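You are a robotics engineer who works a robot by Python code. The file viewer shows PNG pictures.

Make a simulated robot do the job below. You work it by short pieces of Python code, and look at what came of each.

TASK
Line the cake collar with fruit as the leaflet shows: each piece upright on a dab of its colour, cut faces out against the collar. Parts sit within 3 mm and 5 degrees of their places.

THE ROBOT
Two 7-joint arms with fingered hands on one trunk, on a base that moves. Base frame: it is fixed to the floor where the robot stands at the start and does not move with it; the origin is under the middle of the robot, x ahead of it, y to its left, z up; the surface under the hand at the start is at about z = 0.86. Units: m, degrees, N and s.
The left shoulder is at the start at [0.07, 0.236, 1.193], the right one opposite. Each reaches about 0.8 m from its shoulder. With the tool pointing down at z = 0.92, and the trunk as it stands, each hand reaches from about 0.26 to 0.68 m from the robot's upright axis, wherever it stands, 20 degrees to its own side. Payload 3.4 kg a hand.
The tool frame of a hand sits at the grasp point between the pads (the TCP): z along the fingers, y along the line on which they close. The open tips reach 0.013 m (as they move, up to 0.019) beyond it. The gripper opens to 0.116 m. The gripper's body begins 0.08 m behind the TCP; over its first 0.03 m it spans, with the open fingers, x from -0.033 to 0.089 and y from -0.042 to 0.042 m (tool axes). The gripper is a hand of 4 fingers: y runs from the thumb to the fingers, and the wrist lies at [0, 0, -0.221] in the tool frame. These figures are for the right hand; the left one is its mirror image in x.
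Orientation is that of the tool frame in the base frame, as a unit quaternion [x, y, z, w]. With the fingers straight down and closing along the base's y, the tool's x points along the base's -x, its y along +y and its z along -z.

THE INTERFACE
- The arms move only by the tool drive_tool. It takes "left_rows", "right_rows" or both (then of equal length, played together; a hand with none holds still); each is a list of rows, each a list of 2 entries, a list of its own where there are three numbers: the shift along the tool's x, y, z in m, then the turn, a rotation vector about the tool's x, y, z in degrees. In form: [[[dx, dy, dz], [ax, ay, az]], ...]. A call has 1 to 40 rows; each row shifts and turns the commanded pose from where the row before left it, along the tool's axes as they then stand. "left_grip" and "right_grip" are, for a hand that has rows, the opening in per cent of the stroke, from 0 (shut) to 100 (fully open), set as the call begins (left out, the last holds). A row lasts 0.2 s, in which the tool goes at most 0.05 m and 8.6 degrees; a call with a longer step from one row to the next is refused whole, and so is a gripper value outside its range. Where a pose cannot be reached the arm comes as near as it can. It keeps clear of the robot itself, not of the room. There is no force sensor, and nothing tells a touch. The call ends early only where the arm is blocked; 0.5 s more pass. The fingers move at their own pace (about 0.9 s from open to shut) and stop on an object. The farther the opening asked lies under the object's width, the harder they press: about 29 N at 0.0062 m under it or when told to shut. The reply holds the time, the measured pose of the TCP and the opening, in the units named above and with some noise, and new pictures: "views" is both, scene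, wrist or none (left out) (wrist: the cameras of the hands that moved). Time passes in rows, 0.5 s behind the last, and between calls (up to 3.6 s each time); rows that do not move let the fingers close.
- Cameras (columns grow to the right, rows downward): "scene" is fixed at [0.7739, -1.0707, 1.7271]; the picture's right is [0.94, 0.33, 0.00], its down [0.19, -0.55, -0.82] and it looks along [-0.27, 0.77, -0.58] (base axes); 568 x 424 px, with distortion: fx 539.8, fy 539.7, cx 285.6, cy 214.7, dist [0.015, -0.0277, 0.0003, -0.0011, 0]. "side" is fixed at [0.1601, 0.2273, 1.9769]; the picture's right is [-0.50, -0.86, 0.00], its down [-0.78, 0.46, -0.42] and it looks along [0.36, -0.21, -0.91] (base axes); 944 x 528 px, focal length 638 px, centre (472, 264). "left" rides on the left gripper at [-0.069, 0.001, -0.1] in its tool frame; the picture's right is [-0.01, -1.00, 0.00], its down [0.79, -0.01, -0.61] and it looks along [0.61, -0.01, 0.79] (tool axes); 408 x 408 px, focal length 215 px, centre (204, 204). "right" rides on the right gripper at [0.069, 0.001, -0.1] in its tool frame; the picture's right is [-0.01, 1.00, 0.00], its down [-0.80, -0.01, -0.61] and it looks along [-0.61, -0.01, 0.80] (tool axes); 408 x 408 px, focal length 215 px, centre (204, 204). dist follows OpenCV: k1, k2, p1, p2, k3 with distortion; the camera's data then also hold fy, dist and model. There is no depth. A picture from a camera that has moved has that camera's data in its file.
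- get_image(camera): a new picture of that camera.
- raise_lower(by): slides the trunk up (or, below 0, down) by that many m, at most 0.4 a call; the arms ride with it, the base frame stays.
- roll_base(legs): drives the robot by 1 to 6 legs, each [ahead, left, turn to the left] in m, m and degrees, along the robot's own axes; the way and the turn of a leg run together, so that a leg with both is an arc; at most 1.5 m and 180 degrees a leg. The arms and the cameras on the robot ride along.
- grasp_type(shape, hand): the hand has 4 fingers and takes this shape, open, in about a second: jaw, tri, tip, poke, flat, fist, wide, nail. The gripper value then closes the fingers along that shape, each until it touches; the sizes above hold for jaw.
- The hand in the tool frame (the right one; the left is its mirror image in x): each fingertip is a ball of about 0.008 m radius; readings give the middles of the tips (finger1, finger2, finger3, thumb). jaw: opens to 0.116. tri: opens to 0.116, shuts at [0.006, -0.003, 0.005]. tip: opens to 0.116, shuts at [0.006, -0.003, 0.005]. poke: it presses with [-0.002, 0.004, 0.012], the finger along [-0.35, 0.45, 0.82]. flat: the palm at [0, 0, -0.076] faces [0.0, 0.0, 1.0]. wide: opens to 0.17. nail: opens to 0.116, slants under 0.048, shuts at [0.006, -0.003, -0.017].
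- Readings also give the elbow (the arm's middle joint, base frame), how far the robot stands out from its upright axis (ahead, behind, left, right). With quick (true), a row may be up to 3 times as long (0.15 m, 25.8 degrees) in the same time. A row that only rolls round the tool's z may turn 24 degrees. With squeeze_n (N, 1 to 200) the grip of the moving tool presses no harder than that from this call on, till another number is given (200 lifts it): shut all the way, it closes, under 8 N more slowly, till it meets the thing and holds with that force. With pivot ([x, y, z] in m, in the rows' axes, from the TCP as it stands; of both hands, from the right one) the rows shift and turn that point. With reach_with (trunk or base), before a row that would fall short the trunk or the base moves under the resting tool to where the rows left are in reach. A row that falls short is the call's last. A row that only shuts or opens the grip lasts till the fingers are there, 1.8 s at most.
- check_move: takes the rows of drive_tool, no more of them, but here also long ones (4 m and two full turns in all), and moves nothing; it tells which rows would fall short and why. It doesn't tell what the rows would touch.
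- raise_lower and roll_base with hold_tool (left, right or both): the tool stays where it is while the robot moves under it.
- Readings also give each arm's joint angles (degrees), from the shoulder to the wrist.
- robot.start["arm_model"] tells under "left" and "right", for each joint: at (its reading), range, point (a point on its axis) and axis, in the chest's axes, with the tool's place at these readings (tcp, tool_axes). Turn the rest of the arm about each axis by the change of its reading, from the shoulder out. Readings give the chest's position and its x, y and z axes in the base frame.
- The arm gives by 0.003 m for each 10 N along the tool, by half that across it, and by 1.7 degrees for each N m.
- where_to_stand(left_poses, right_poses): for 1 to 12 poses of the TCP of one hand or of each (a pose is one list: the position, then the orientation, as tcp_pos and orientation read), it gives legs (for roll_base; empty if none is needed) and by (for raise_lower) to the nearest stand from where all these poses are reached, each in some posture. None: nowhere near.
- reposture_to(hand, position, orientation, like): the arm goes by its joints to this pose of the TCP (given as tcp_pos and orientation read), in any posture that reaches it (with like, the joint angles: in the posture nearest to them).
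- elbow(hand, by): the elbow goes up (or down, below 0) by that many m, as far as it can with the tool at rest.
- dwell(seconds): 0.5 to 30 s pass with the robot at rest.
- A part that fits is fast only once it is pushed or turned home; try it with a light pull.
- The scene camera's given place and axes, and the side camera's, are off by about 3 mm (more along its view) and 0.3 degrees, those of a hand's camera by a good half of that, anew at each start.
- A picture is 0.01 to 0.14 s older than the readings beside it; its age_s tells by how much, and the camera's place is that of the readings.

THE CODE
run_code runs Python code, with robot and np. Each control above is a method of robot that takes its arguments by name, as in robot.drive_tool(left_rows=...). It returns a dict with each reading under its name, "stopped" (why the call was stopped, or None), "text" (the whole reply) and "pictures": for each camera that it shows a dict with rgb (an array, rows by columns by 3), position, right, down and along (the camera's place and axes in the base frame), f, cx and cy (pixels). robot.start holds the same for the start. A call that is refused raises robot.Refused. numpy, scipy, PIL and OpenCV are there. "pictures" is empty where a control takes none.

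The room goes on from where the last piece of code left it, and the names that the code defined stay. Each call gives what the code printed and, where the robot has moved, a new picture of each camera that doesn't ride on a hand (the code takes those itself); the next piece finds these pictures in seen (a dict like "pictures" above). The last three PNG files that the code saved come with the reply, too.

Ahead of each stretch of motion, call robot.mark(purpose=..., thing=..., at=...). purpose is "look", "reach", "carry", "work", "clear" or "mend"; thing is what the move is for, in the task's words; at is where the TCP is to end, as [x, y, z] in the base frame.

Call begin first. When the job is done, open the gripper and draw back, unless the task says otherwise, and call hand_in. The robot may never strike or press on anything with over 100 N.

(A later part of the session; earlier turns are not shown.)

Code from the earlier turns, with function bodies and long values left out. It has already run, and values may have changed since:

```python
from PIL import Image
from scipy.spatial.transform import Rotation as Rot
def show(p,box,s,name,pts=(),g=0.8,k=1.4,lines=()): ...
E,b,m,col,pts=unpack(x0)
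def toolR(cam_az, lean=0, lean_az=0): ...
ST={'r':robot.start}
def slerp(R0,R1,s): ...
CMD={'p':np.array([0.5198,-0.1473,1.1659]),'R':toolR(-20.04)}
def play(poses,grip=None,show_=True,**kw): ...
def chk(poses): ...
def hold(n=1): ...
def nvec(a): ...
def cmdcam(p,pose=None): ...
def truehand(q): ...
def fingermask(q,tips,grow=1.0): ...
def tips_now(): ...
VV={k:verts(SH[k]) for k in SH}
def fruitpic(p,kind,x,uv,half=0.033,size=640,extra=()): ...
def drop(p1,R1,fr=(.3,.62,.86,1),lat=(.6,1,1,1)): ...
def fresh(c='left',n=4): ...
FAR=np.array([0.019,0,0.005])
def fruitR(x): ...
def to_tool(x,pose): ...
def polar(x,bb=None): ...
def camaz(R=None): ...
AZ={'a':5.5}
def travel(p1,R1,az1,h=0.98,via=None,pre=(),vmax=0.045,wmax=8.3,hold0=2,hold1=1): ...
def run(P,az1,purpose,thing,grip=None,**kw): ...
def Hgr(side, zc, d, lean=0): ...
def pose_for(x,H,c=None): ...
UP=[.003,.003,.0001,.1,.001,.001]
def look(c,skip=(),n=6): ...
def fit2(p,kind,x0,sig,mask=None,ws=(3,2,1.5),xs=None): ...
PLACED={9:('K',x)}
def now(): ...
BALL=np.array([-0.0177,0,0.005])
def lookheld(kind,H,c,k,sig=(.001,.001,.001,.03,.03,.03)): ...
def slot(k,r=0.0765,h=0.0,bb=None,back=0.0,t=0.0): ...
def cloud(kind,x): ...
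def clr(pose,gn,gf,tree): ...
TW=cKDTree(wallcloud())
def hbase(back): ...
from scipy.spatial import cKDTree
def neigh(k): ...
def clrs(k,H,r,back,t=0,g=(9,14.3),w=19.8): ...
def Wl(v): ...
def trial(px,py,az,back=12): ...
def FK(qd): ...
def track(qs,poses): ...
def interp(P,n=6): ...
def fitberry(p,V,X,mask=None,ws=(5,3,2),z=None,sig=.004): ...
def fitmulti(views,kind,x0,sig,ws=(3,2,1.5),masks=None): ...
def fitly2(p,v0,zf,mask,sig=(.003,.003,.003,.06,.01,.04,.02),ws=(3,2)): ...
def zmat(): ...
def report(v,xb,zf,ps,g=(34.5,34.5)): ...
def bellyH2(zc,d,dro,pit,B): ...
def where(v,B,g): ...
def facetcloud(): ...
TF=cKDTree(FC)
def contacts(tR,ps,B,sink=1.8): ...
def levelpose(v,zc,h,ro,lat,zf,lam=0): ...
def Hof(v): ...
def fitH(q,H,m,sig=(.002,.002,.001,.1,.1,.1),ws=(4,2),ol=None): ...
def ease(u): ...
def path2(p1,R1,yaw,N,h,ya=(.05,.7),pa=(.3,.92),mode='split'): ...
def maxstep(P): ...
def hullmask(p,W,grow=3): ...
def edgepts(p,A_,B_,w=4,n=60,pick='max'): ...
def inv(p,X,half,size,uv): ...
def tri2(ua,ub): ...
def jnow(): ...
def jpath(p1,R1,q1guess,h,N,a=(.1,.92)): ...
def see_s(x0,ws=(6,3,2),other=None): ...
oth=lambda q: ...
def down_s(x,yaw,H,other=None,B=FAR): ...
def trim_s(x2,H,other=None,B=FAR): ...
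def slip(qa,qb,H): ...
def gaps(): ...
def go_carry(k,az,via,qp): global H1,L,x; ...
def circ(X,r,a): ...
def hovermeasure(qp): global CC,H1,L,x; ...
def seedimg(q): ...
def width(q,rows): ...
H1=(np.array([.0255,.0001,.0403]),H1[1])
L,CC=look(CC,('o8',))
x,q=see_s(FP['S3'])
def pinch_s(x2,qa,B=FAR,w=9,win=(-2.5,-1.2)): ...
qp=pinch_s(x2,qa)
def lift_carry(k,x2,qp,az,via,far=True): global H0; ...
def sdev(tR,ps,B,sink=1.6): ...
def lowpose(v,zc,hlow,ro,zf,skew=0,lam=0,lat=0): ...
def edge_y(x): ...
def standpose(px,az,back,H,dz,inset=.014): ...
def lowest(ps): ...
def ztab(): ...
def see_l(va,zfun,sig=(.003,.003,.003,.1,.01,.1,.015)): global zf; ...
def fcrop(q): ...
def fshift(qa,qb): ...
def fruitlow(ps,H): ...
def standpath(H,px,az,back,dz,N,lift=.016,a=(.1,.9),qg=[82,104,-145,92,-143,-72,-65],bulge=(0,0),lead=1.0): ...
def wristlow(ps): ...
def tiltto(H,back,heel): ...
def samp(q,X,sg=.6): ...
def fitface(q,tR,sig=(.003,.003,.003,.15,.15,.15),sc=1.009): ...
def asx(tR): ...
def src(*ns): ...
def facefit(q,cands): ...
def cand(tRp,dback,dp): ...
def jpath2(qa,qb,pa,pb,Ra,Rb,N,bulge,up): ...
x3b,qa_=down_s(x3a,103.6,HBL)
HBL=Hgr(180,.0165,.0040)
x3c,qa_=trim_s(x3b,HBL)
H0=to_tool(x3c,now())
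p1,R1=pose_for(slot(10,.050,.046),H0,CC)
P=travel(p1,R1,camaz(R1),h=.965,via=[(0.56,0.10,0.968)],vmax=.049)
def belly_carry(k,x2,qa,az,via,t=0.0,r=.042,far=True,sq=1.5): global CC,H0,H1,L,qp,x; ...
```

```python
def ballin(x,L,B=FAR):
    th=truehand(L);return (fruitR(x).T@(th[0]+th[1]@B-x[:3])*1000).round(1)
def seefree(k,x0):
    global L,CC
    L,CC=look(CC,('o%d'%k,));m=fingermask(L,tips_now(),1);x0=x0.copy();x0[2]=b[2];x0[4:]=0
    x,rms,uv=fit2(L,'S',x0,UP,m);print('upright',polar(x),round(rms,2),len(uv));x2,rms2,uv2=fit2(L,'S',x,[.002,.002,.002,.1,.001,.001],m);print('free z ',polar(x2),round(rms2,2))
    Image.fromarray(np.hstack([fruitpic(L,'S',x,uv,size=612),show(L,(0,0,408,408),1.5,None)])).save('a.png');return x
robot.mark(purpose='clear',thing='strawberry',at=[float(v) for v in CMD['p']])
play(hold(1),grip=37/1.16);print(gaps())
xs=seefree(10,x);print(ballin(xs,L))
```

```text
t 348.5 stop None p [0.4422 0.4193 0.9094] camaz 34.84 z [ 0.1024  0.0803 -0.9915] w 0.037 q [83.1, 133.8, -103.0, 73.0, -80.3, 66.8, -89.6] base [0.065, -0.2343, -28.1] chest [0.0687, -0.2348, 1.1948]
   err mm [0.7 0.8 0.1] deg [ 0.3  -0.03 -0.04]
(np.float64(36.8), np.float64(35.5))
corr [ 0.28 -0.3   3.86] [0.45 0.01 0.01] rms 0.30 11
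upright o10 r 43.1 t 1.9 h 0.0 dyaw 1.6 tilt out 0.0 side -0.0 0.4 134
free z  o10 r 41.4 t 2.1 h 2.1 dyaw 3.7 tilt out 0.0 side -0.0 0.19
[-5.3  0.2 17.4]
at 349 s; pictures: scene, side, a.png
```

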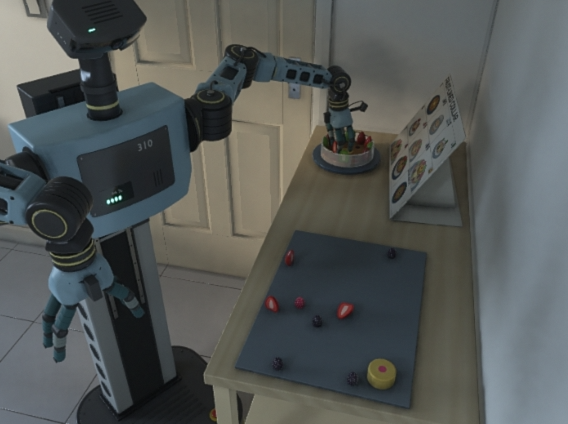

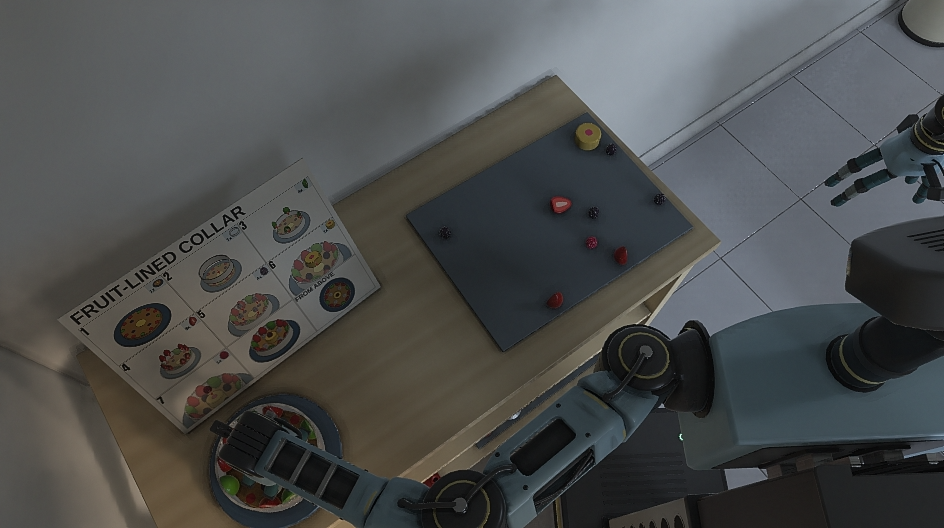

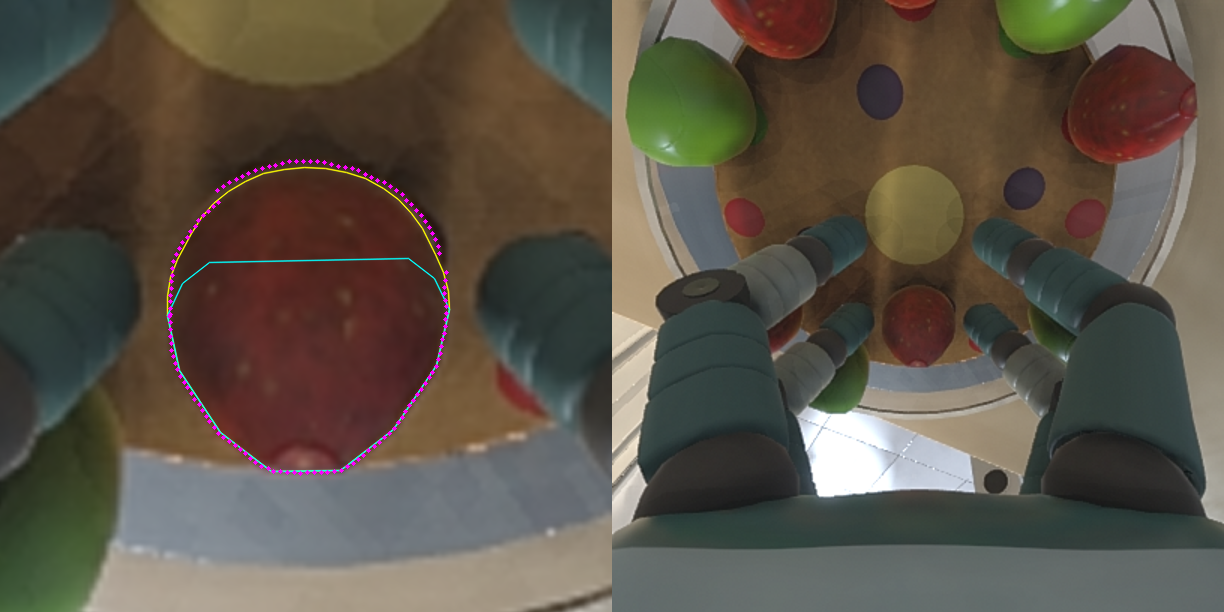

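```python
xs[3]=b[3]+np.radians(300+.3)
for lean in (-7,-3,0,3):
  for zc,d in ((.035,.003),(.034,.003),(.034,.002)):
    H=Hgr(180,zc,d,lean);print(lean,zc,d,end=' ');clrs(10,H,.0768,5.5,0,g=(11,16),w=20.5)
p1,R1=pose_for(xs,Hgr(180,.035,.003,0),CC);print(p1,CMD['p'],R1[:,2])
```

```text
-7 0.035 0.003 wall [35.7 35.7  1.9  1.9] [33.6 33.6  1.5  1.5] nb [18.6 27.7  1.1 31.4] [16.1 24.  -1.  33.6]
-7 0.034 0.003 wall [35.3 35.3  1.2  1.2] [33.2 33.2  0.8  0.8] nb [18.2 27.1  0.9 31.2] [15.7 23.5 -1.3 33.4]
-7 0.034 0.002 wall [34.5 34.5  0.5  0.5] [32.4 32.4  0.2  0.2] nb [17.4 27.1  1.1 31.3] [14.9 23.5 -1.  33.5]
-3 0.035 0.003 wall [35.3 35.3  1.9  1.9] [33.1 33.1  1.5  1.5] nb [17.8 26.2  1.1 31.4] [15.3 22.8 -0.9 33.3]
-3 0.034 0.003 wall [35.  35.   1.2  1.2] [32.8 32.8  0.8  0.8] nb [17.5 25.6  1.  31.2] [15.  22.3 -1.2 32.9]
-3 0.034 0.002 wall [34.2 34.2  0.5  0.5] [32.  32.   0.2  0.2] nb [16.7 25.6  1.2 31.3] [14.2 22.2 -0.9 33.5]
0 0.035 0.003 wall [35.  35.   1.9  1.9] [32.8 32.8  1.5  1.5] nb [17.3 25.2  1.2 31.4] [14.8 21.8 -0.9 32.9]
0 0.034 0.003 wall [34.8 34.8  1.2  1.2] [32.5 32.5  0.8  0.8] nb [17.  24.6  1.1 31.2] [14.5 21.1 -1.1 32.4]
0 0.034 0.002 wall [33.9 33.9  0.5  0.5] [31.7 31.7  0.2  0.2] nb [16.2 24.6  1.3 31.3] [13.7 21.1 -0.8 33. ]
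3 0.035 0.003 wall [34.7 34.7  1.9  1.9] [32.5 32.5  1.5  1.5] nb [16.8 24.2  1.3 31.4] [14.3 20.7 -0.7 32.2]
3 0.034 0.003 wall [34.5 34.5  1.2  1.2] [32.2 32.2  0.8  0.8] nb [16.5 23.6  1.1 31.2] [14.  20.1 -1.  31.7]
3 0.034 0.002 wall [33.6 33.6  0.5  0.5] [31.4 31.4  0.2  0.2] nb [15.7 23.5  1.4 31.3] [13.2 20.  -0.7 32.3]
[0.44   0.4177 0.9245] [0.4415 0.4185 0.9093] [ 0.0002  0.0001 -1.    ]
at 349 s; pictures: none, as the robot has not moved
```

```python
print(polar(PLACED[9][1]))
HH=Hgr(180,.035,.003,0)
def uphigh(k,xs,H,B=FAR):
    p1,R1=pose_for(xs,H,CC);p0,R0=now();c0,c1=p0+R0@B,p1+R1@B;P=[]
    for f_,l in ((.4,.35),(.82,.8),(1,1)):
        R=slerp(R0,R1,l);P.append((c0+(c1-c0)*[l,l,f_]-R@B,R))
    run(P,AZ['a']+((camaz(R1)-AZ['a']+180)%360-180),'reach','strawberry')
    x=seefree(k,xs);x[3]=xs[3];print('ball in fruit',ballin(x,L,B));return x
xs2=uphigh(10,xs,HH)
```

```text
o9 r 76.4 t 0.2 h 0.0 dyaw 0.6 tilt out 0.0 side -0.0
t 349.7 stop None p [0.4407 0.418  0.9263] camaz 35.64 z [ 0.0026  0.005  -1.    ] w 0.037 q [80.6, 128.2, -100.4, 64.8, -77.0, 76.2, -91.8] base [0.065, -0.2343, -28.1] chest [0.0687, -0.2348, 1.1948]
   err mm [0.7 0.3 1.8] deg [ 0.28 -0.14 -0.1 ]
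corr [ 0.06 -0.64  4.61] [ 0.39 -0.01 -0.11] rms 0.29 10
upright o10 r 43.0 t 2.0 h 0.0 dyaw 2.4 tilt out 0.0 side -0.0 0.3 124
free z  o10 r 41.7 t 2.1 h 1.7 dyaw 4.0 tilt out 0.0 side -0.0 0.18
ball in fruit [-2.4  0.3 35.8]
at 350 s; pictures: scene, side, a.png
```

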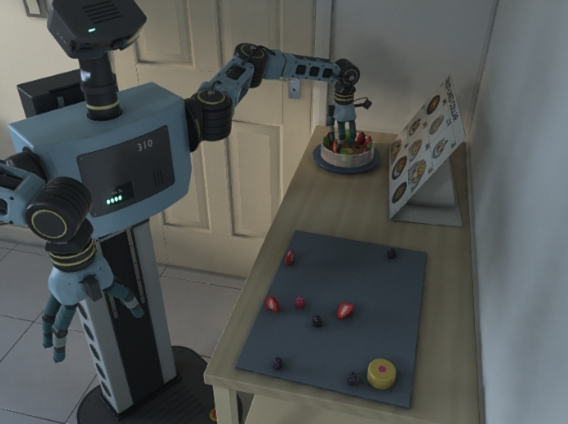

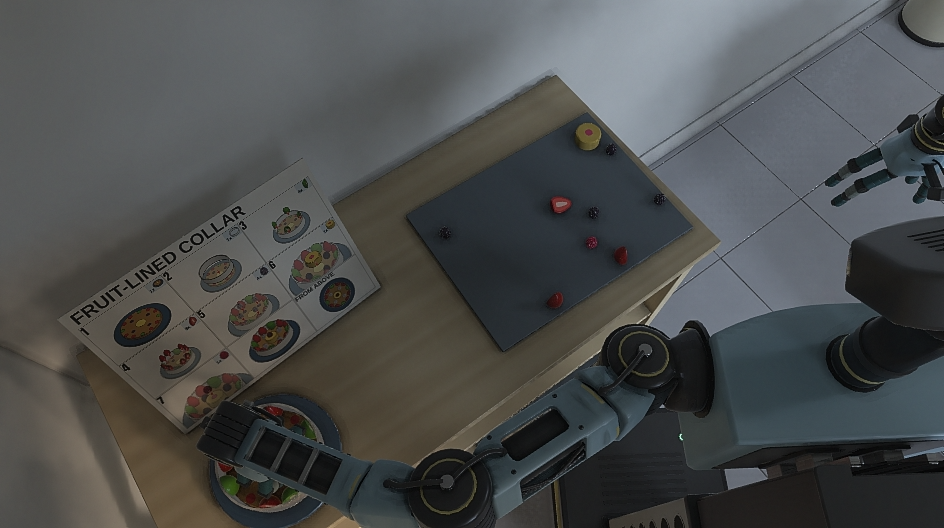

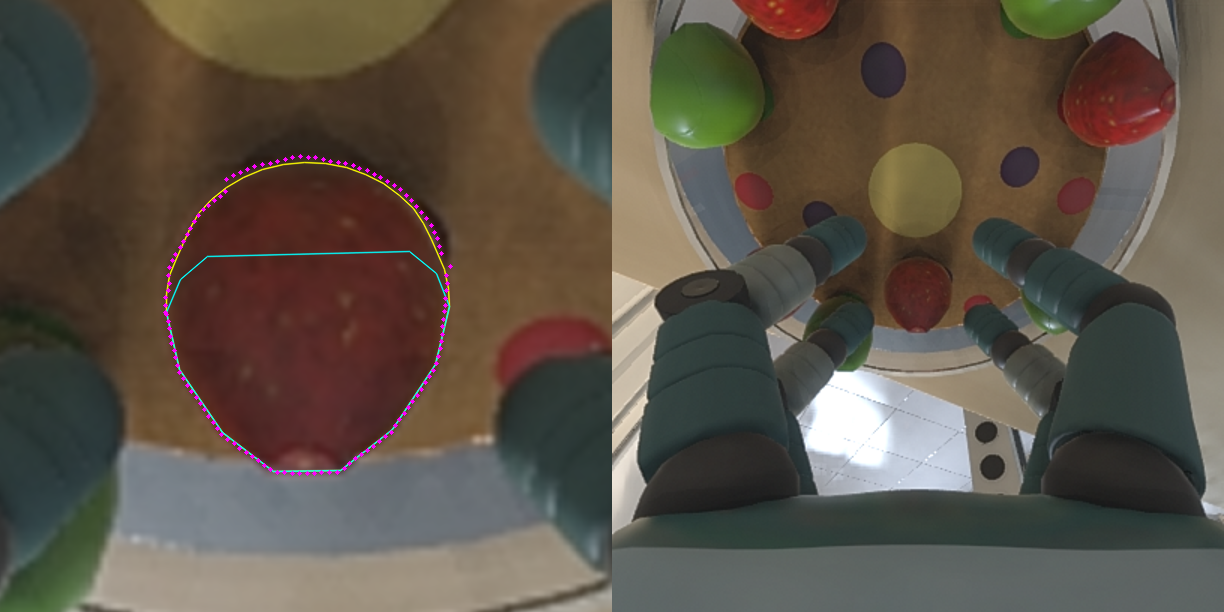

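```python
nin=-nvec(xs2[3])
run([(CMD['p']+[0,0,-.0010]+nin*.0003,CMD['R'])],AZ['a'],'reach','strawberry')
xs3=seefree(10,xs2);xs3[3]=xs2[3];print('ball in fruit',ballin(xs3,L))
```

```text
t 350.3 stop None p [0.4405 0.4181 0.926 ] camaz 35.64 z [ 0.002   0.0069 -1.    ] w 0.037 q [80.7, 128.1, -100.6, 64.6, -77.0, 76.1, -91.9] base [0.065, -0.2343, -28.1] chest [0.0688, -0.2348, 1.1948]
   err mm [0.2 0.2 2.5] deg [ 0.39 -0.1  -0.1 ]
corr [ 0.31 -0.32  4.69] [ 0.37 -0.02 -0.13] rms 0.25 11
upright o10 r 43.0 t 2.0 h 0.0 dyaw 2.3 tilt out 0.0 side -0.0 0.31 124
free z  o10 r 41.7 t 2.1 h 1.6 dyaw 4.1 tilt out 0.0 side -0.0 0.15
ball in fruit [-3.   0.1 34.9]
at 350 s; pictures: scene, side, a.png
```

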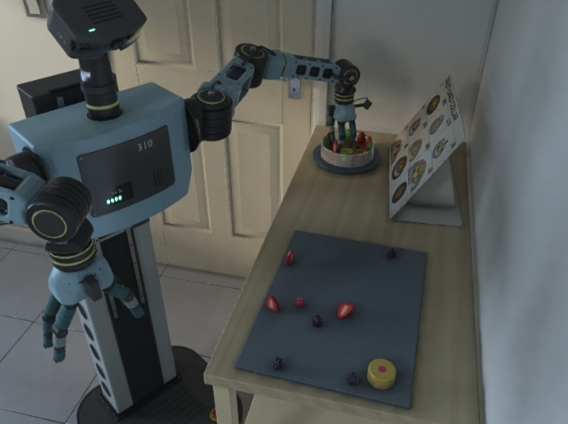

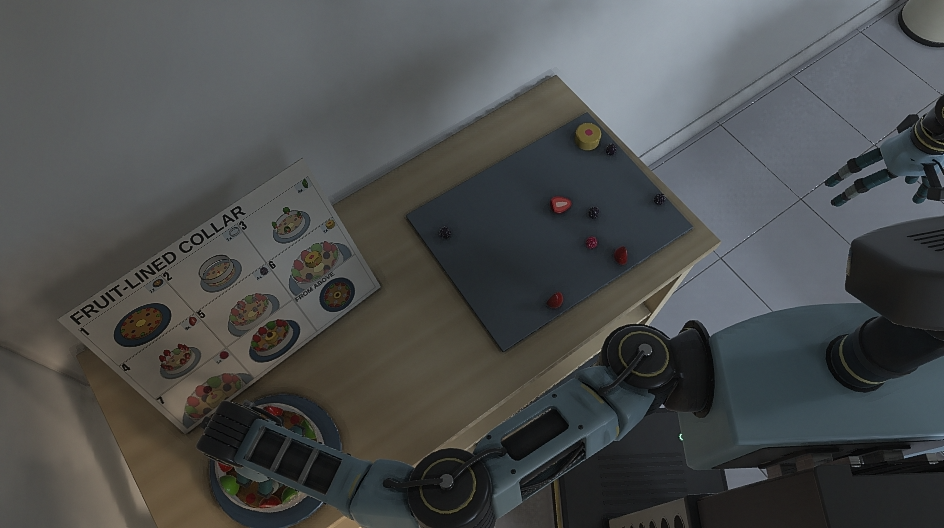

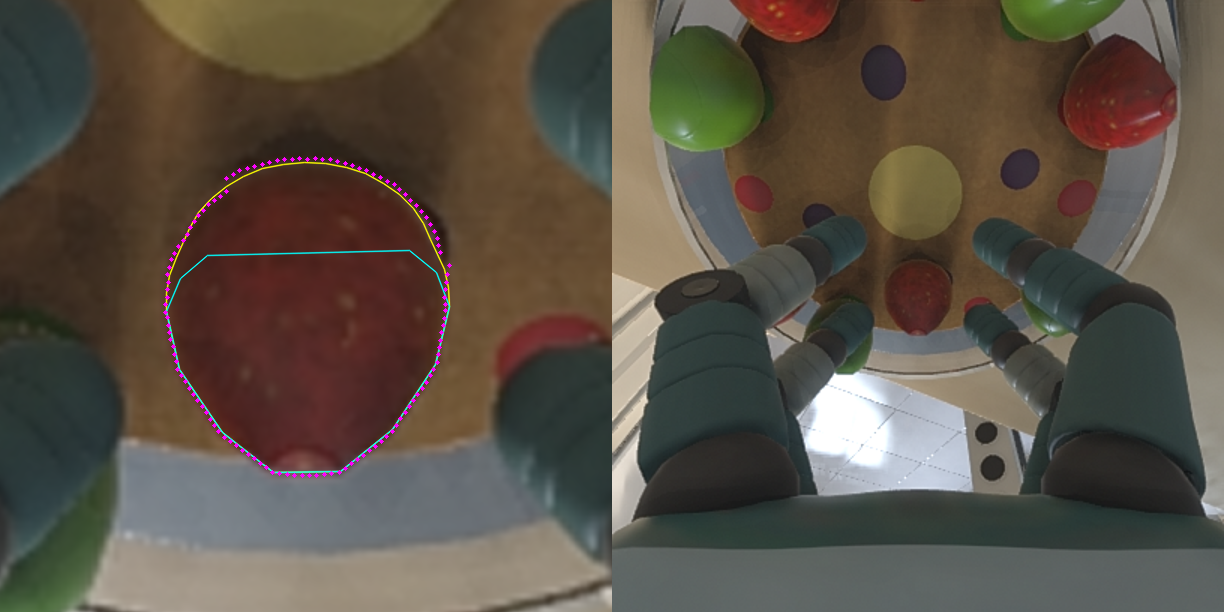

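```python
def hop(k,xs,t,r=.0768,back=5.5,far=True,dz=-.0006,gmin=13.0,w=9):
    global H1,L,CC,x,qp
    th=truehand(L);H1=to_tool(xs,th);qa=cmdcam(fresh('left',4));j=1 if far else 0
    robot.mark(purpose='reach',thing='strawberry',at=[float(c) for c in CMD['p']]);play(hold(1),grip=w/1.16,show_=False)
    g0=gaps();qp=cmdcam(fresh('left',3));d,ncc=slip(qa,qp,H1);print('pinch',g0)
    if g0[j]<gmin or d>3 or ncc<.4:
        print('DOUBTFUL');Image.fromarray(np.hstack([show(qa,(140,140,270,270),4.7,None),show(qp,(140,140,270,270),4.7,None)])).save('a.png');return False
    a=b[3]+np.radians(30*k);n_=nvec(a);t_=np.array([-n_[1],n_[0],0]);r0=(xs[:3]-b[:3])@n_;t0=(xs[:3]-b[:3])@t_;da=(xs[3]-a+np.pi)%(2*np.pi)-np.pi
    P=[]
    for s,h,bk in ((0.01,.003,.1),(.22,.0045,.4),(.56,.0045,.75),(.86,.004,1),(.985,.0022,1),(1,-.0002,1)):
        xx=slot(k,r0+(r-r0)*s,hbase(back*bk)+h,back=back*bk,t=t0+(t-t0)*min(1,s*1.3));xx[3]+=da*(1-min(1,s*1.5))
        P.append(pose_for(xx,H1,(CC[0]+[0,0,dz*s],CC[1])))
    run(P,AZ['a']+((camaz(P[-1][1])-AZ['a']+180)%360-180),'carry','strawberry')
    L,CC,x,uv=lookheld('S',H1,CC,k);print(gaps())
    Image.fromarray(np.hstack([fruitpic(L,'S',x,uv,size=612),show(L,(0,0,408,408),1.5,None)])).save('a.png');return True
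hop(10,xs3,.0008)
```

```text
slip px [0.17 0.5 ] ncc 0.84
pinch (np.float64(10.9), np.float64(16.1))
t 357.4 stop None p [0.4164 0.4008 0.9238] camaz 35.58 z [-0.0744 -0.0428 -0.9963] w 0.0104 q [78.5, 130.2, -101.1, 68.3, -75.9, 79.4, -90.9] base [0.065, -0.2343, -28.1] chest [0.0689, -0.2348, 1.1948]
   err mm [ 1.3 -0.2  0.9] deg [ 0.39 -0.18  0.13]
corr [ 0.97 -0.2   3.93] [0.42 0.08 0.13] rms 0.22 6
o10 r 76.2 t 1.1 h 0.9 dyaw 0.3 tilt out -5.3 side 0.4 -> o10 r 76.2 t 0.6 h 0.4 dyaw 0.3 tilt out -7.0 side 0.0 0.25
(np.float64(8.9), np.float64(8.0))
at 357 s; pictures: scene, side, a.png
```

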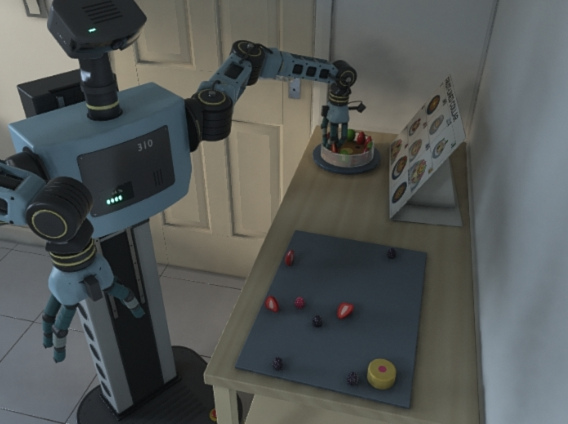

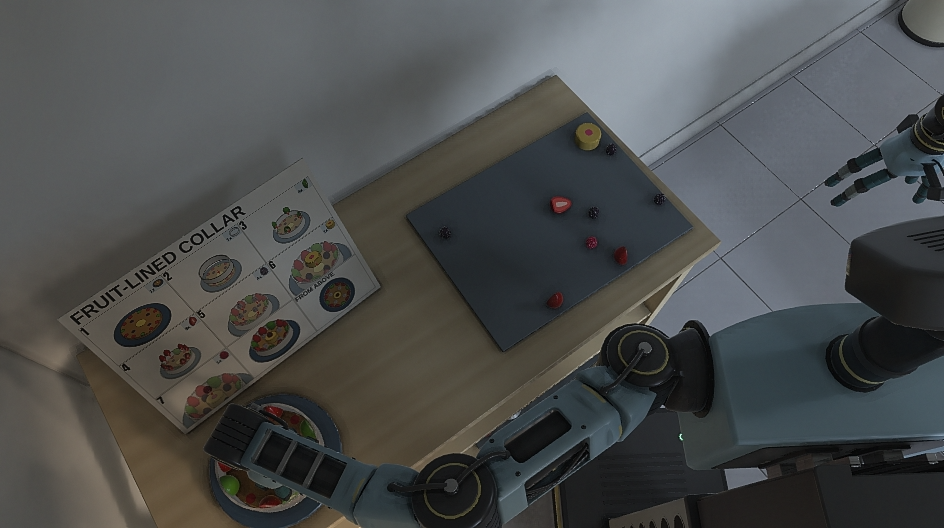

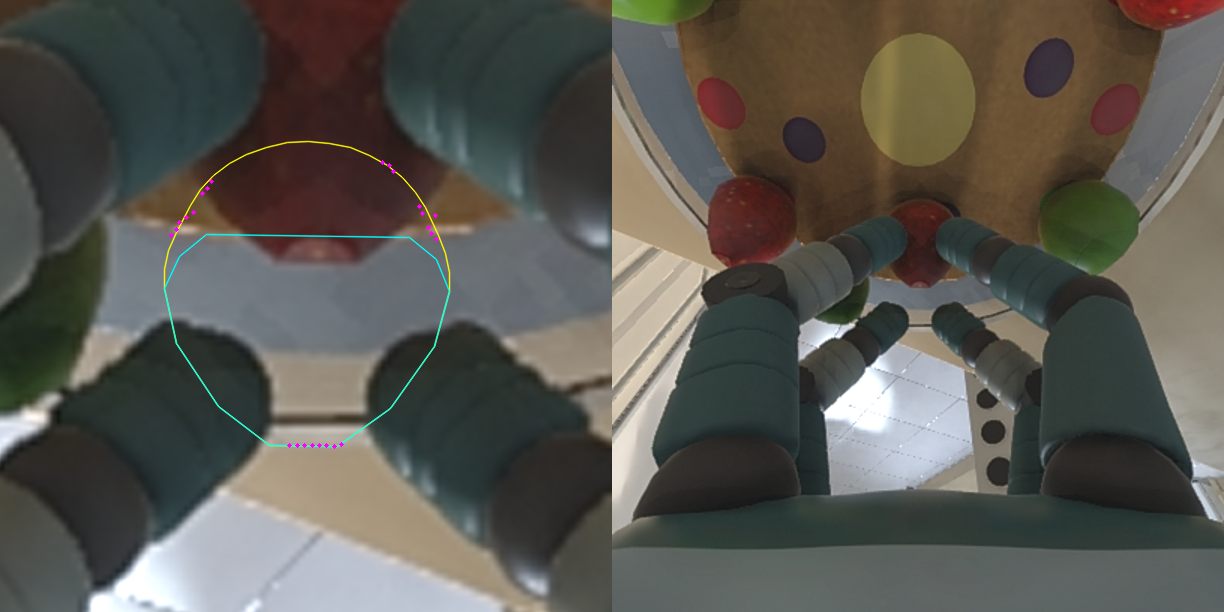

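```python
L,CC=look(CC,('o10',),n=10);m=fingermask(L,tips_now(),1)
for r0 in (.043,.047,.051,.055):
    x0=slot(10,r0,0,t=.002);xa,rms,uv=fit2(L,'S',x0,UP,m,ws=(4,2,1.5));print('upright',polar(xa),round(rms,2),len(uv))
    xb,rms,uv2=fit2(L,'S',xa,[.003,.003,.0005,.1,.15,.15],m,ws=(4,2,1.5));print('   free',polar(xb),round(rms,2),len(uv2))
print(ballin(xa,L,BALL),np.array(tips_now())*1000)
Image.fromarray(np.hstack([fruitpic(L,'S',xa,uv,size=612),show(L,(154,120,254,220),6.12,None)])).save('a.png')
Image.fromarray(np.hstack([show(qp,(140,140,270,270),4.7,None)])).save('b.png')
s=robot.get_image(camera='scene')['pictures']['scene'];Image.fromarray(s['rgb'][105:185,305:385]).resize((880,880),Image.BICUBIC).save('c.png')
```

```text
corr [ 0.99 -0.19  3.95] [0.4  0.11 0.14] rms 0.24 6
upright o10 r 45.9 t 2.1 h 0.0 dyaw -1.5 tilt out 0.0 side 0.0 0.28 58
   free o10 r 44.6 t 1.9 h 0.2 dyaw -0.2 tilt out 5.7 side -0.4 0.16 78
upright o10 r 46.0 t 2.3 h 0.0 dyaw -1.6 tilt out 0.0 side 0.0 0.3 61
   free o10 r 44.6 t 1.8 h 0.2 dyaw -0.4 tilt out 5.7 side -0.4 0.18 77
upright o10 r 48.4 t 1.9 h -0.0 dyaw 1.8 tilt out -0.0 side -0.0 0.13 51
   free o10 r 44.6 t 1.9 h 0.1 dyaw 1.0 tilt out 5.7 side -0.2 0.16 80
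upright o10 r 54.0 t 1.9 h 0.0 dyaw 1.1 tilt out 0.0 side -0.0 0.32 20
   free o10 r 54.6 t 2.5 h 0.0 dyaw 1.3 tilt out -2.8 side -3.2 0.27 25
[-20.6  -0.1  32. ] [[  -18.9    11.7     3.5  1000. ]
 [   19.2    11.      3.8  1000. ]
 [   19.2   -13.      5.1 -1000. ]
 [  -17.4   -13.2     4.1 -1000. ]]
at 357 s; pictures: a.png, b.png, c.png
```

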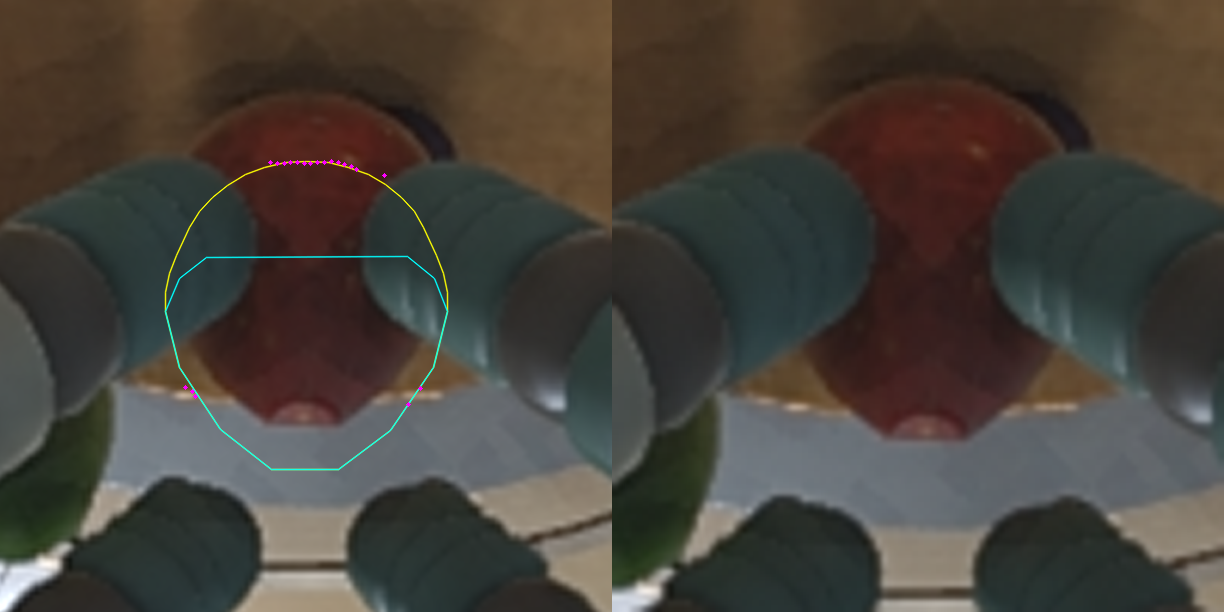

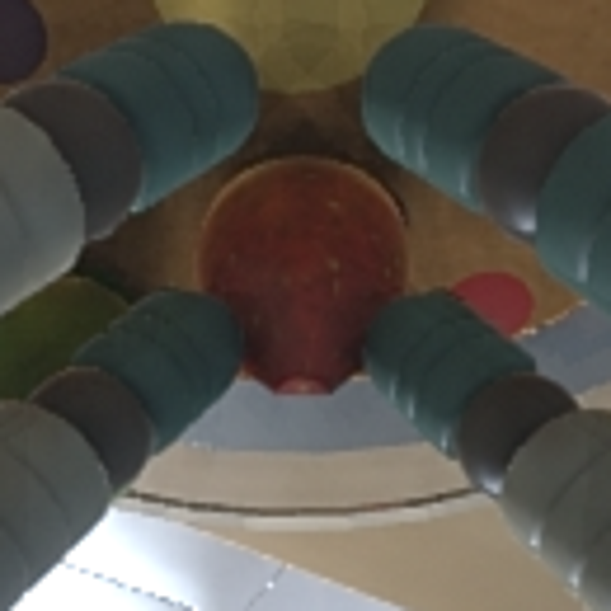

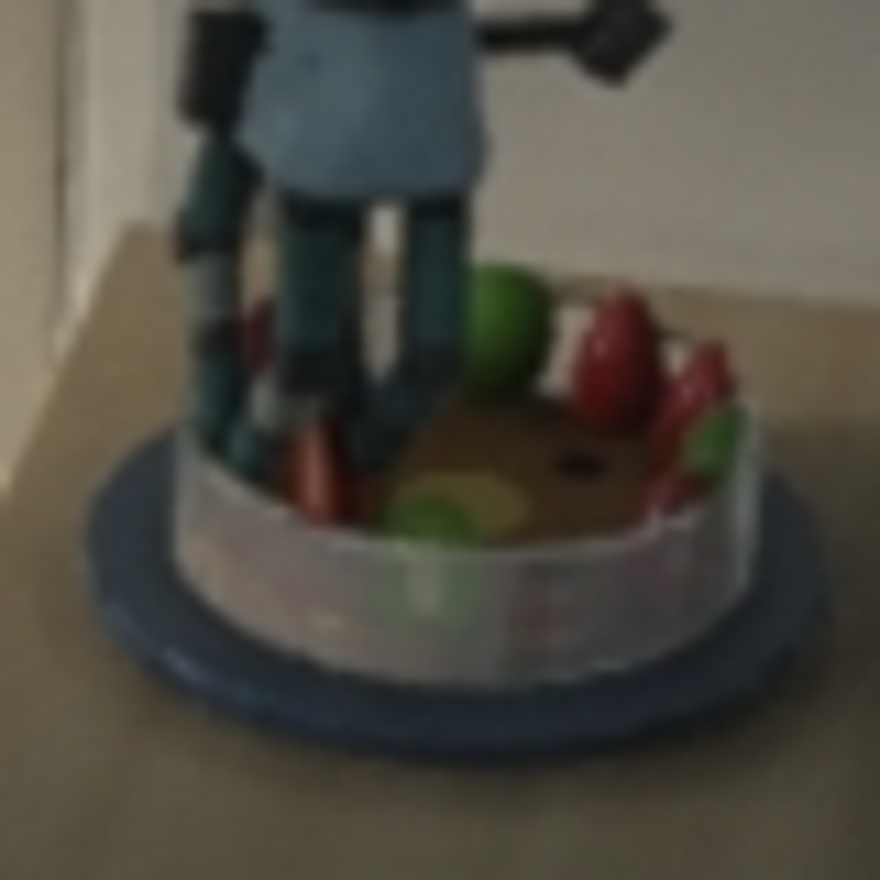

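```python
print(np.array(VV['K']).max(0),np.array(VV['K']).min(0))
for k_ in PLACED: print(k_,PLACED[k_][0],polar(PLACED[k_][1]))
def pushd(zc,g):
    # depth of the ball centres behind the cut face at first touch
    for d in np.arange(.03,.01,-.0001):
        if TF.query([-d,g/2000+.008,zc])[0]<.008: return d
for zc in (.010,.012,.014,.016):
  for lean in (0,4,8):
    if zc-.037*np.sin(np.radians(lean))<.0095: continue
    for g in (0,4):
        d=pushd(zc,g);H=Hgr(180,zc,d,lean);s='zc %.0f lean %d g %d d %.1f '%(zc*1000,lean,g,d*1000)
        for k in (10,11,1,7):
            ps=pose_for(slot(k,.077),H);s+=' o%d %s'%(k,clr(ps,g,g,neigh(k))[2:])
        print(s)
```

```text
[-0.      0.0167  0.039 ] [-0.0167 -0.0167  0.    ]
9 K o9 r 76.4 t 0.2 h 0.0 dyaw 0.6 tilt out 0.0 side -0.0
6 K o6 r 77.4 t 0.6 h 0.0 dyaw -2.4 tilt out 0.0 side -0.0
0 K o0 r 75.7 t 0.5 h 0.0 dyaw 2.2 tilt out 0.0 side 0.0
3 K o3 r 78.4 t 0.5 h 0.0 dyaw -0.0 tilt out 0.0 side -0.0
4 S o4 r 78.4 t 0.9 h 0.0 dyaw -0.3 tilt out 0.0 side -0.0
5 S o5 r 76.4 t -0.7 h 0.0 dyaw 1.8 tilt out 0.0 side -0.0
2 S o2 r 76.6 t -0.1 h 0.0 dyaw 2.0 tilt out 0.0 side -0.0
8 S o8 r 75.5 t 0.0 h 0.0 dyaw -4.6 tilt out 0.0 side 0.0
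zc 10 lean 0 g 0 d 22.4  o10 [-3.3 19.2] o11 [19.1 -3.6] o1 [-4.   0.8] o7 [-2.7 -0. ]
zc 10 lean 0 g 4 d 21.9  o10 [-4.8 18.2] o11 [18.  -5.1] o1 [-5.4 -0.8] o7 [-4.1 -1.6]
zc 12 lean 0 g 0 d 22.6  o10 [-2.1 20.3] o11 [20.2 -2.4] o1 [-2.8  1.8] o7 [-1.5  0.9]
zc 12 lean 0 g 4 d 22.1  o10 [-3.6 19.2] o11 [19.1 -3.9] o1 [-4.2  0.2] o7 [-2.9 -0.6]
zc 14 lean 0 g 0 d 22.4  o10 [-1.1 21.5] o11 [21.3 -1.4] o1 [-1.7  2.5] o7 [-0.5  1.7]
zc 14 lean 0 g 4 d 21.8  o10 [-2.6 20.4] o11 [20.3 -2.9] o1 [-3.2  0.9] o7 [-2.   0.1]
zc 14 lean 4 g 0 d 22.4  o10 [-0.3 20.6] o11 [20.5 -0.7] o1 [-1.   3.4] o7 [0.3 2.5]
zc 14 lean 4 g 4 d 21.8  o10 [-1.8 19.5] o11 [19.4 -2.2] o1 [-2.5  1.8] o7 [-1.2  0.9]
zc 16 lean 0 g 0 d 21.9  o10 [-0.2 22.6] o11 [22.6 -0.5] o1 [-0.8  3.1] o7 [0.4 2.4]
zc 16 lean 0 g 4 d 21.4  o10 [-1.7 21.7] o11 [21.5 -2. ] o1 [-2.3  1.6] o7 [-1.1  0.8]
zc 16 lean 4 g 0 d 21.9  o10 [ 0.5 21.8] o11 [21.8  0.2] o1 [-0.1  4. ] o7 [1.2 3.1]
zc 16 lean 4 g 4 d 21.4  o10 [-0.9 20.7] o11 [20.6 -1.3] o1 [-1.6  2.4] o7 [-0.3  1.6]
zc 16 lean 8 g 0 d 21.9  o10 [ 1.3 20.9] o11 [20.9  0.9] o1 [0.6 4.8] o7 [1.9 3.9]
zc 16 lean 8 g 4 d 21.4  o10 [-0.2 19.8] o11 [19.7 -0.6] o1 [-0.9  3.3] o7 [0.4 2.4]
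at 357 s; pictures: none, as the robot has not moved
```

```python
def Hpush(zc,d,lean=4.5,roll=0,side=180,lat=0):
    # roll>0: wrist toward the fruit's +y (the +t side)
    R=Rot.from_rotvec([-np.radians(roll),0,0]).as_matrix()@toolR(side,lean,180);B=FAR if side==180 else BALL
    return (B+R.T@np.array([d,-lat,-zc]),R.T)
for k,ro in ((10,4),(10,7),(11,-5),(1,5),(7,3)):
    H=Hpush(.0145,.0223,4.5,ro);ps=pose_for(slot(k,.077),H);print(k,ro,clr(ps,0,0,neigh(k)),[round(((ps[0]+ps[1]@[bx,sy*.008,.005])[2]-b[2])*1000,1) for bx in (-.018,.019) for sy in (1,-1)])
xs=slot(10,.0446,0,t=.0019);xs[3]+=np.radians(.3)
TS=cKDTree(cloud('S',xs));nin=-nvec(xs[3])
p1,R1=pose_for(xs,Hpush(.028,.029,4.5,4),CC);p0,R0=now()
c0,c1=p0+R0@FAR,p1+R1@FAR;P=[]
for s,dz,l in ((.04,.0003,0),(.13,.005,0),(.27,.0135,.2),(.48,.017,.45),(.72,.0145,.7),(.92,.005,.95),(1,None,1)):
    R=slerp(R0,R1,l);c=c0+(c1-c0)*s;c[2]=c1[2] if dz is None else c0[2]+dz;P.append((c-R@FAR,R))
for p,R in P: print((p*1000).round(1),clr((p+CC[0],R),9,8,TS),clr((p+CC[0],R),9,8,neigh(10)))
print(chk(P))
```

```text
10 4 [28.3 19.3  1.9 17.6] [np.float64(12.2), np.float64(11.0), np.float64(15.1), np.float64(13.9)]
10 7 [29.4 17.2  3.  15.2] [np.float64(12.6), np.float64(10.6), np.float64(15.5), np.float64(13.5)]
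11 -5 [19.3 28.2 16.7  2. ] [np.float64(10.9), np.float64(12.3), np.float64(13.8), np.float64(15.2)]
1 5 [28.3 20.9  1.6  1.5] [np.float64(12.3), np.float64(10.9), np.float64(15.2), np.float64(13.8)]
7 3 [28.4 20.6  2.   1.5] [np.float64(12.0), np.float64(11.2), np.float64(14.9), np.float64(14.1)]
[416.9 402.3 923.2] [ 0.6  0.  15.8 15.8] [20.8 25.   6.  28.8]
[420.9 405.1 927.9] [ 6.   5.6 11.9 11.8] [25.9 28.7  7.8 30.1]
[427.2 409.4 936.4] [15.8 15.3  9.   8.5] [34.9 34.8 14.3 34.4]
[436.5 415.9 940. ] [26.9 26.3  8.   7.1] [45.8 40.8 21.6 35.3]
[447.2 423.3 937.6] [37.1 36.5 10.5  9.6] [44.9 43.6 28.6 34.1]
[456.1 429.5 928.1] [43.2 42.7 12.3 11.6] [36.6 32.6 32.6 30.9]
[459.7 432.  915.9] [44.5 44.1 10.7 10.3] [28.8 23.6 33.8 25.5]
every row is in reach
at 357 s; pictures: scene, side
```

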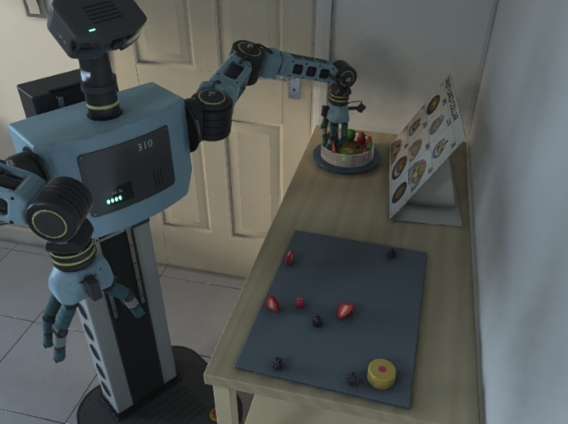

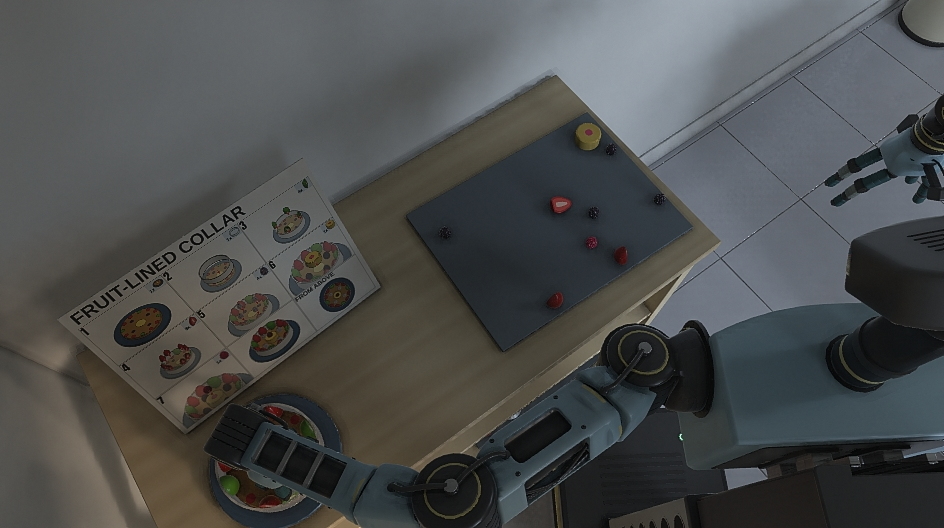

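```python
run(P,AZ['a']+((camaz(R1)-AZ['a']+180)%360-180),'mend','strawberry')
xs=seefree(10,xs);print(ballin(xs,L),gaps())
```

```text
t 359.2 stop None p [0.4611 0.4323 0.9185] camaz 35.98 z [-0.1048  0.0123 -0.9944] w 0.0091 q [78.8, 116.2, -103.7, 50.0, -74.9, 79.3, -94.5] base [0.065, -0.2343, -28.1] chest [0.0694, -0.2346, 1.1948]
   err mm [1.4 0.3 2.6] deg [0.09 0.03 0.05]
corr [ 0.27 -1.7   3.73] [0.34 0.02 0.  ] rms 0.24 5
upright o10 r 45.1 t 1.5 h 0.0 dyaw -1.2 tilt out 0.0 side -0.0 0.29 63
free z  o10 r 43.8 t 1.6 h 1.1 dyaw -1.9 tilt out 0.0 side 0.0 0.09
[-28.    0.6  27.8] (np.float64(9.7), np.float64(9.4))
at 359 s; pictures: scene, side, a.png
```

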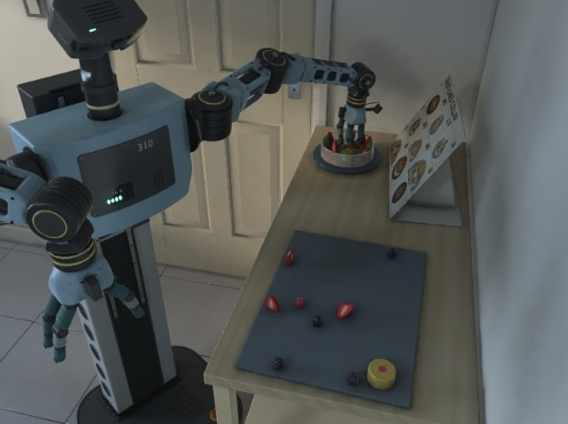

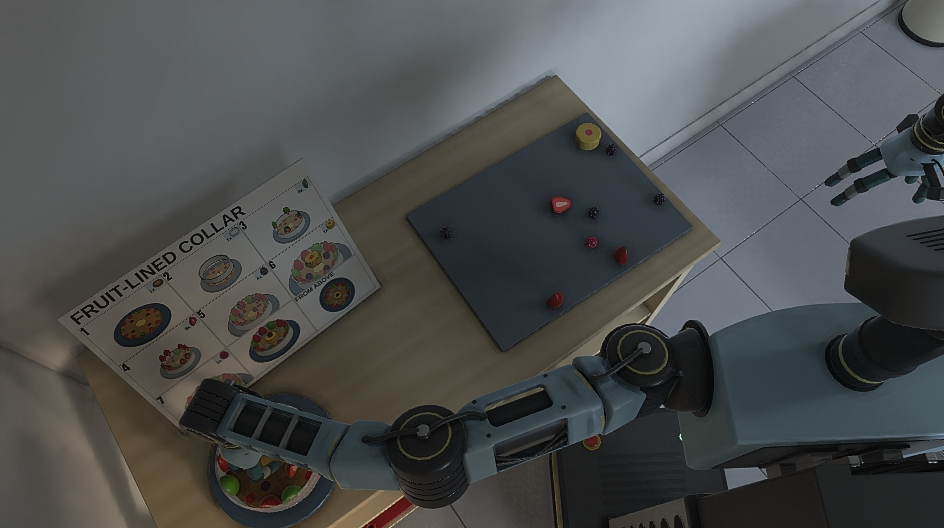

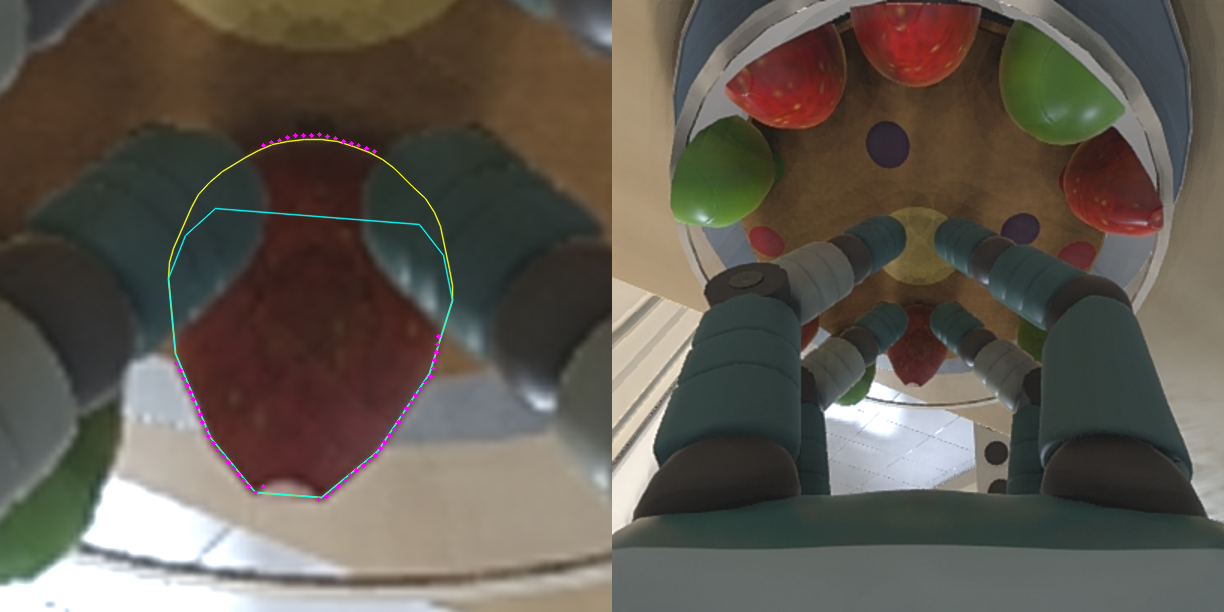

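```python
Lt=L
xs=slot(10,.0448,0,t=.0016);xs[3]+=np.radians(0)
HP=Hpush(.0145,.0240,4.5,4)
p1,R1=pose_for(xs,HP,(CC[0]+[0,0,-.0005],CC[1]));p0,R0=now()
P=[(np.r_[p0[:2]+(p1-p0)[:2]*l,p0[2]+(p1-p0)[2]*f_],R1) for f_,l in ((.45,.15),(.9,.6),(1,1))]
run(P,AZ['a'],'reach','strawberry',grip=1.0)
def seepush(k,x0,B=FAR):
    global L,CC
    L,CC=look(CC,('o%d'%k,),n=8);m=fingermask(L,tips_now(),1);th=truehand(L)
    x0=x0.copy();x0[2]=b[2];x0[4:]=0
    xa,rms,uv=fit2(L,'S',x0,UP,m,ws=(5,2.5,1.5));print('upright',polar(xa),round(rms,2),len(uv),'ball',ballin(xa,L,B),gaps())
    xb,rms,uv2=fit2(L,'S',xa,[.003,.003,.0003,.1,.15,.05],m,ws=(4,2,1.5));print('free   ',polar(xb),round(rms,2),len(uv2),'ball',ballin(xb,L,B))
    Image.fromarray(np.hstack([fruitpic(L,'S',xa,uv,size=612),show(L,(0,0,408,408),1.5,None)])).save('a.png');return xa
xs1=seepush(10,xs);Lp0=L
```

```text
t 360.2 stop None p [0.4558 0.4304 0.9038] camaz 35.98 z [-0.1048  0.0123 -0.9944] w 0.0 q [79.9, 116.5, -106.7, 50.9, -74.1, 77.2, -94.3] base [0.065, -0.2343, -28.1] chest [0.069, -0.2348, 1.1948]
   err mm [-0.3 -0.2  0.7] deg [0.09 0.03 0.21]
corr [-0.27 -1.2   3.77] [ 0.39 -0.06  0.17] rms 0.29 7
upright o10 r 46.1 t 1.5 h 0.0 dyaw 0.2 tilt out 0.0 side -0.0 0.06 55 ball [-25.1  -0.4  15.1] (np.float64(-2.2), np.float64(-2.2))
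free    o10 r 46.2 t 1.6 h -0.0 dyaw 0.5 tilt out -0.1 side -0.1 0.06 56 ball [-25.2  -0.3  15.1]
at 360 s; pictures: scene, side, a.png
```

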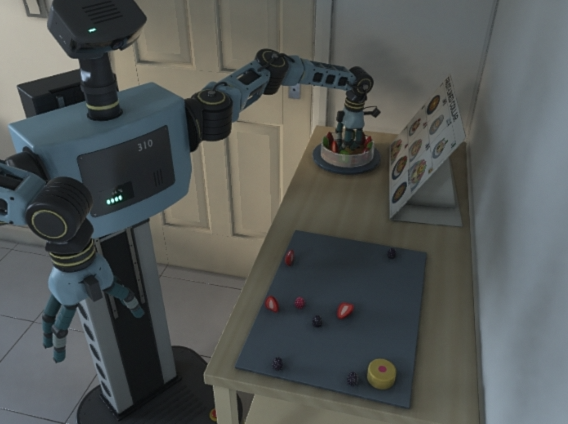

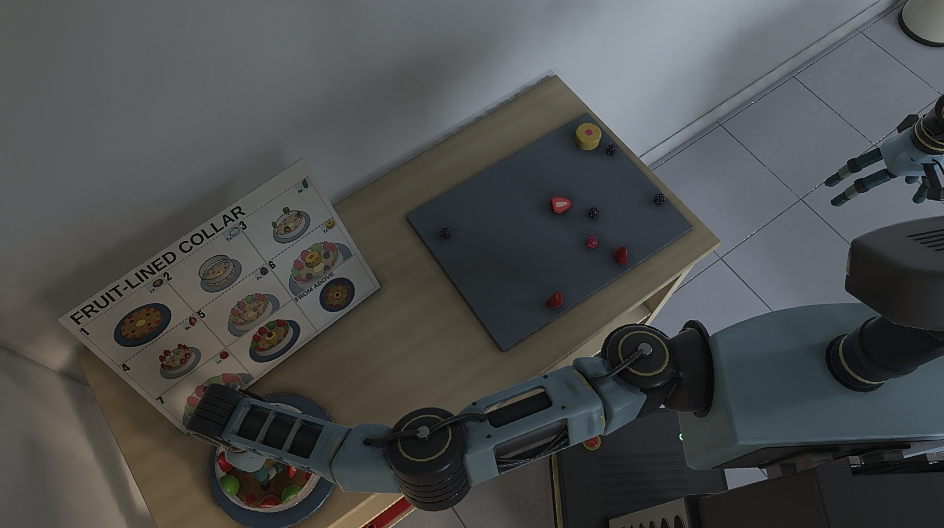

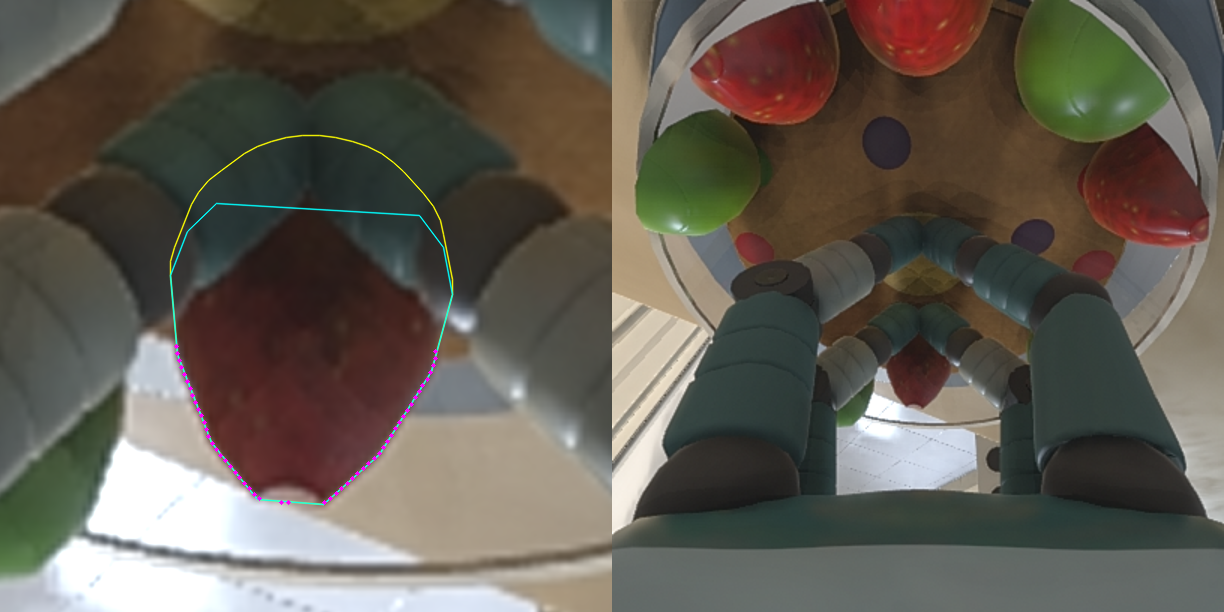

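```python
nout=nvec(b[3]+np.radians(300));p0,R0=now()
run([(p0+nout*.002,R0),(p0+nout*.0035,R0)],AZ['a'],'work','strawberry')
x0=xs1.copy();x0[:3]+=nout*.0015
xs2=seepush(10,x0)
```

```text
t 360.9 stop None p [0.4555 0.4284 0.9041] camaz 35.98 z [-0.1048  0.0123 -0.9944] w 0.0 q [79.4, 117.4, -106.3, 52.5, -74.4, 77.0, -93.6] base [0.065, -0.2343, -28.1] chest [0.069, -0.2348, 1.1948]
   err mm [ 2.3 -0.2  1. ] deg [0.09 0.03 0.21]
corr [ 0.78 -1.21  3.85] [ 0.37 -0.1   0.21] rms 0.33 8
upright o10 r 47.6 t 1.3 h -0.0 dyaw 0.1 tilt out -0.0 side -0.0 0.06 55 ball [-24.    0.4  15.2] (np.float64(-2.2), np.float64(-2.6))
free    o10 r 47.9 t 1.3 h 0.0 dyaw -0.2 tilt out -0.4 side -0.1 0.05 52 ball [-24.1   0.3  15.3]
at 361 s; pictures: scene, side, a.png
```

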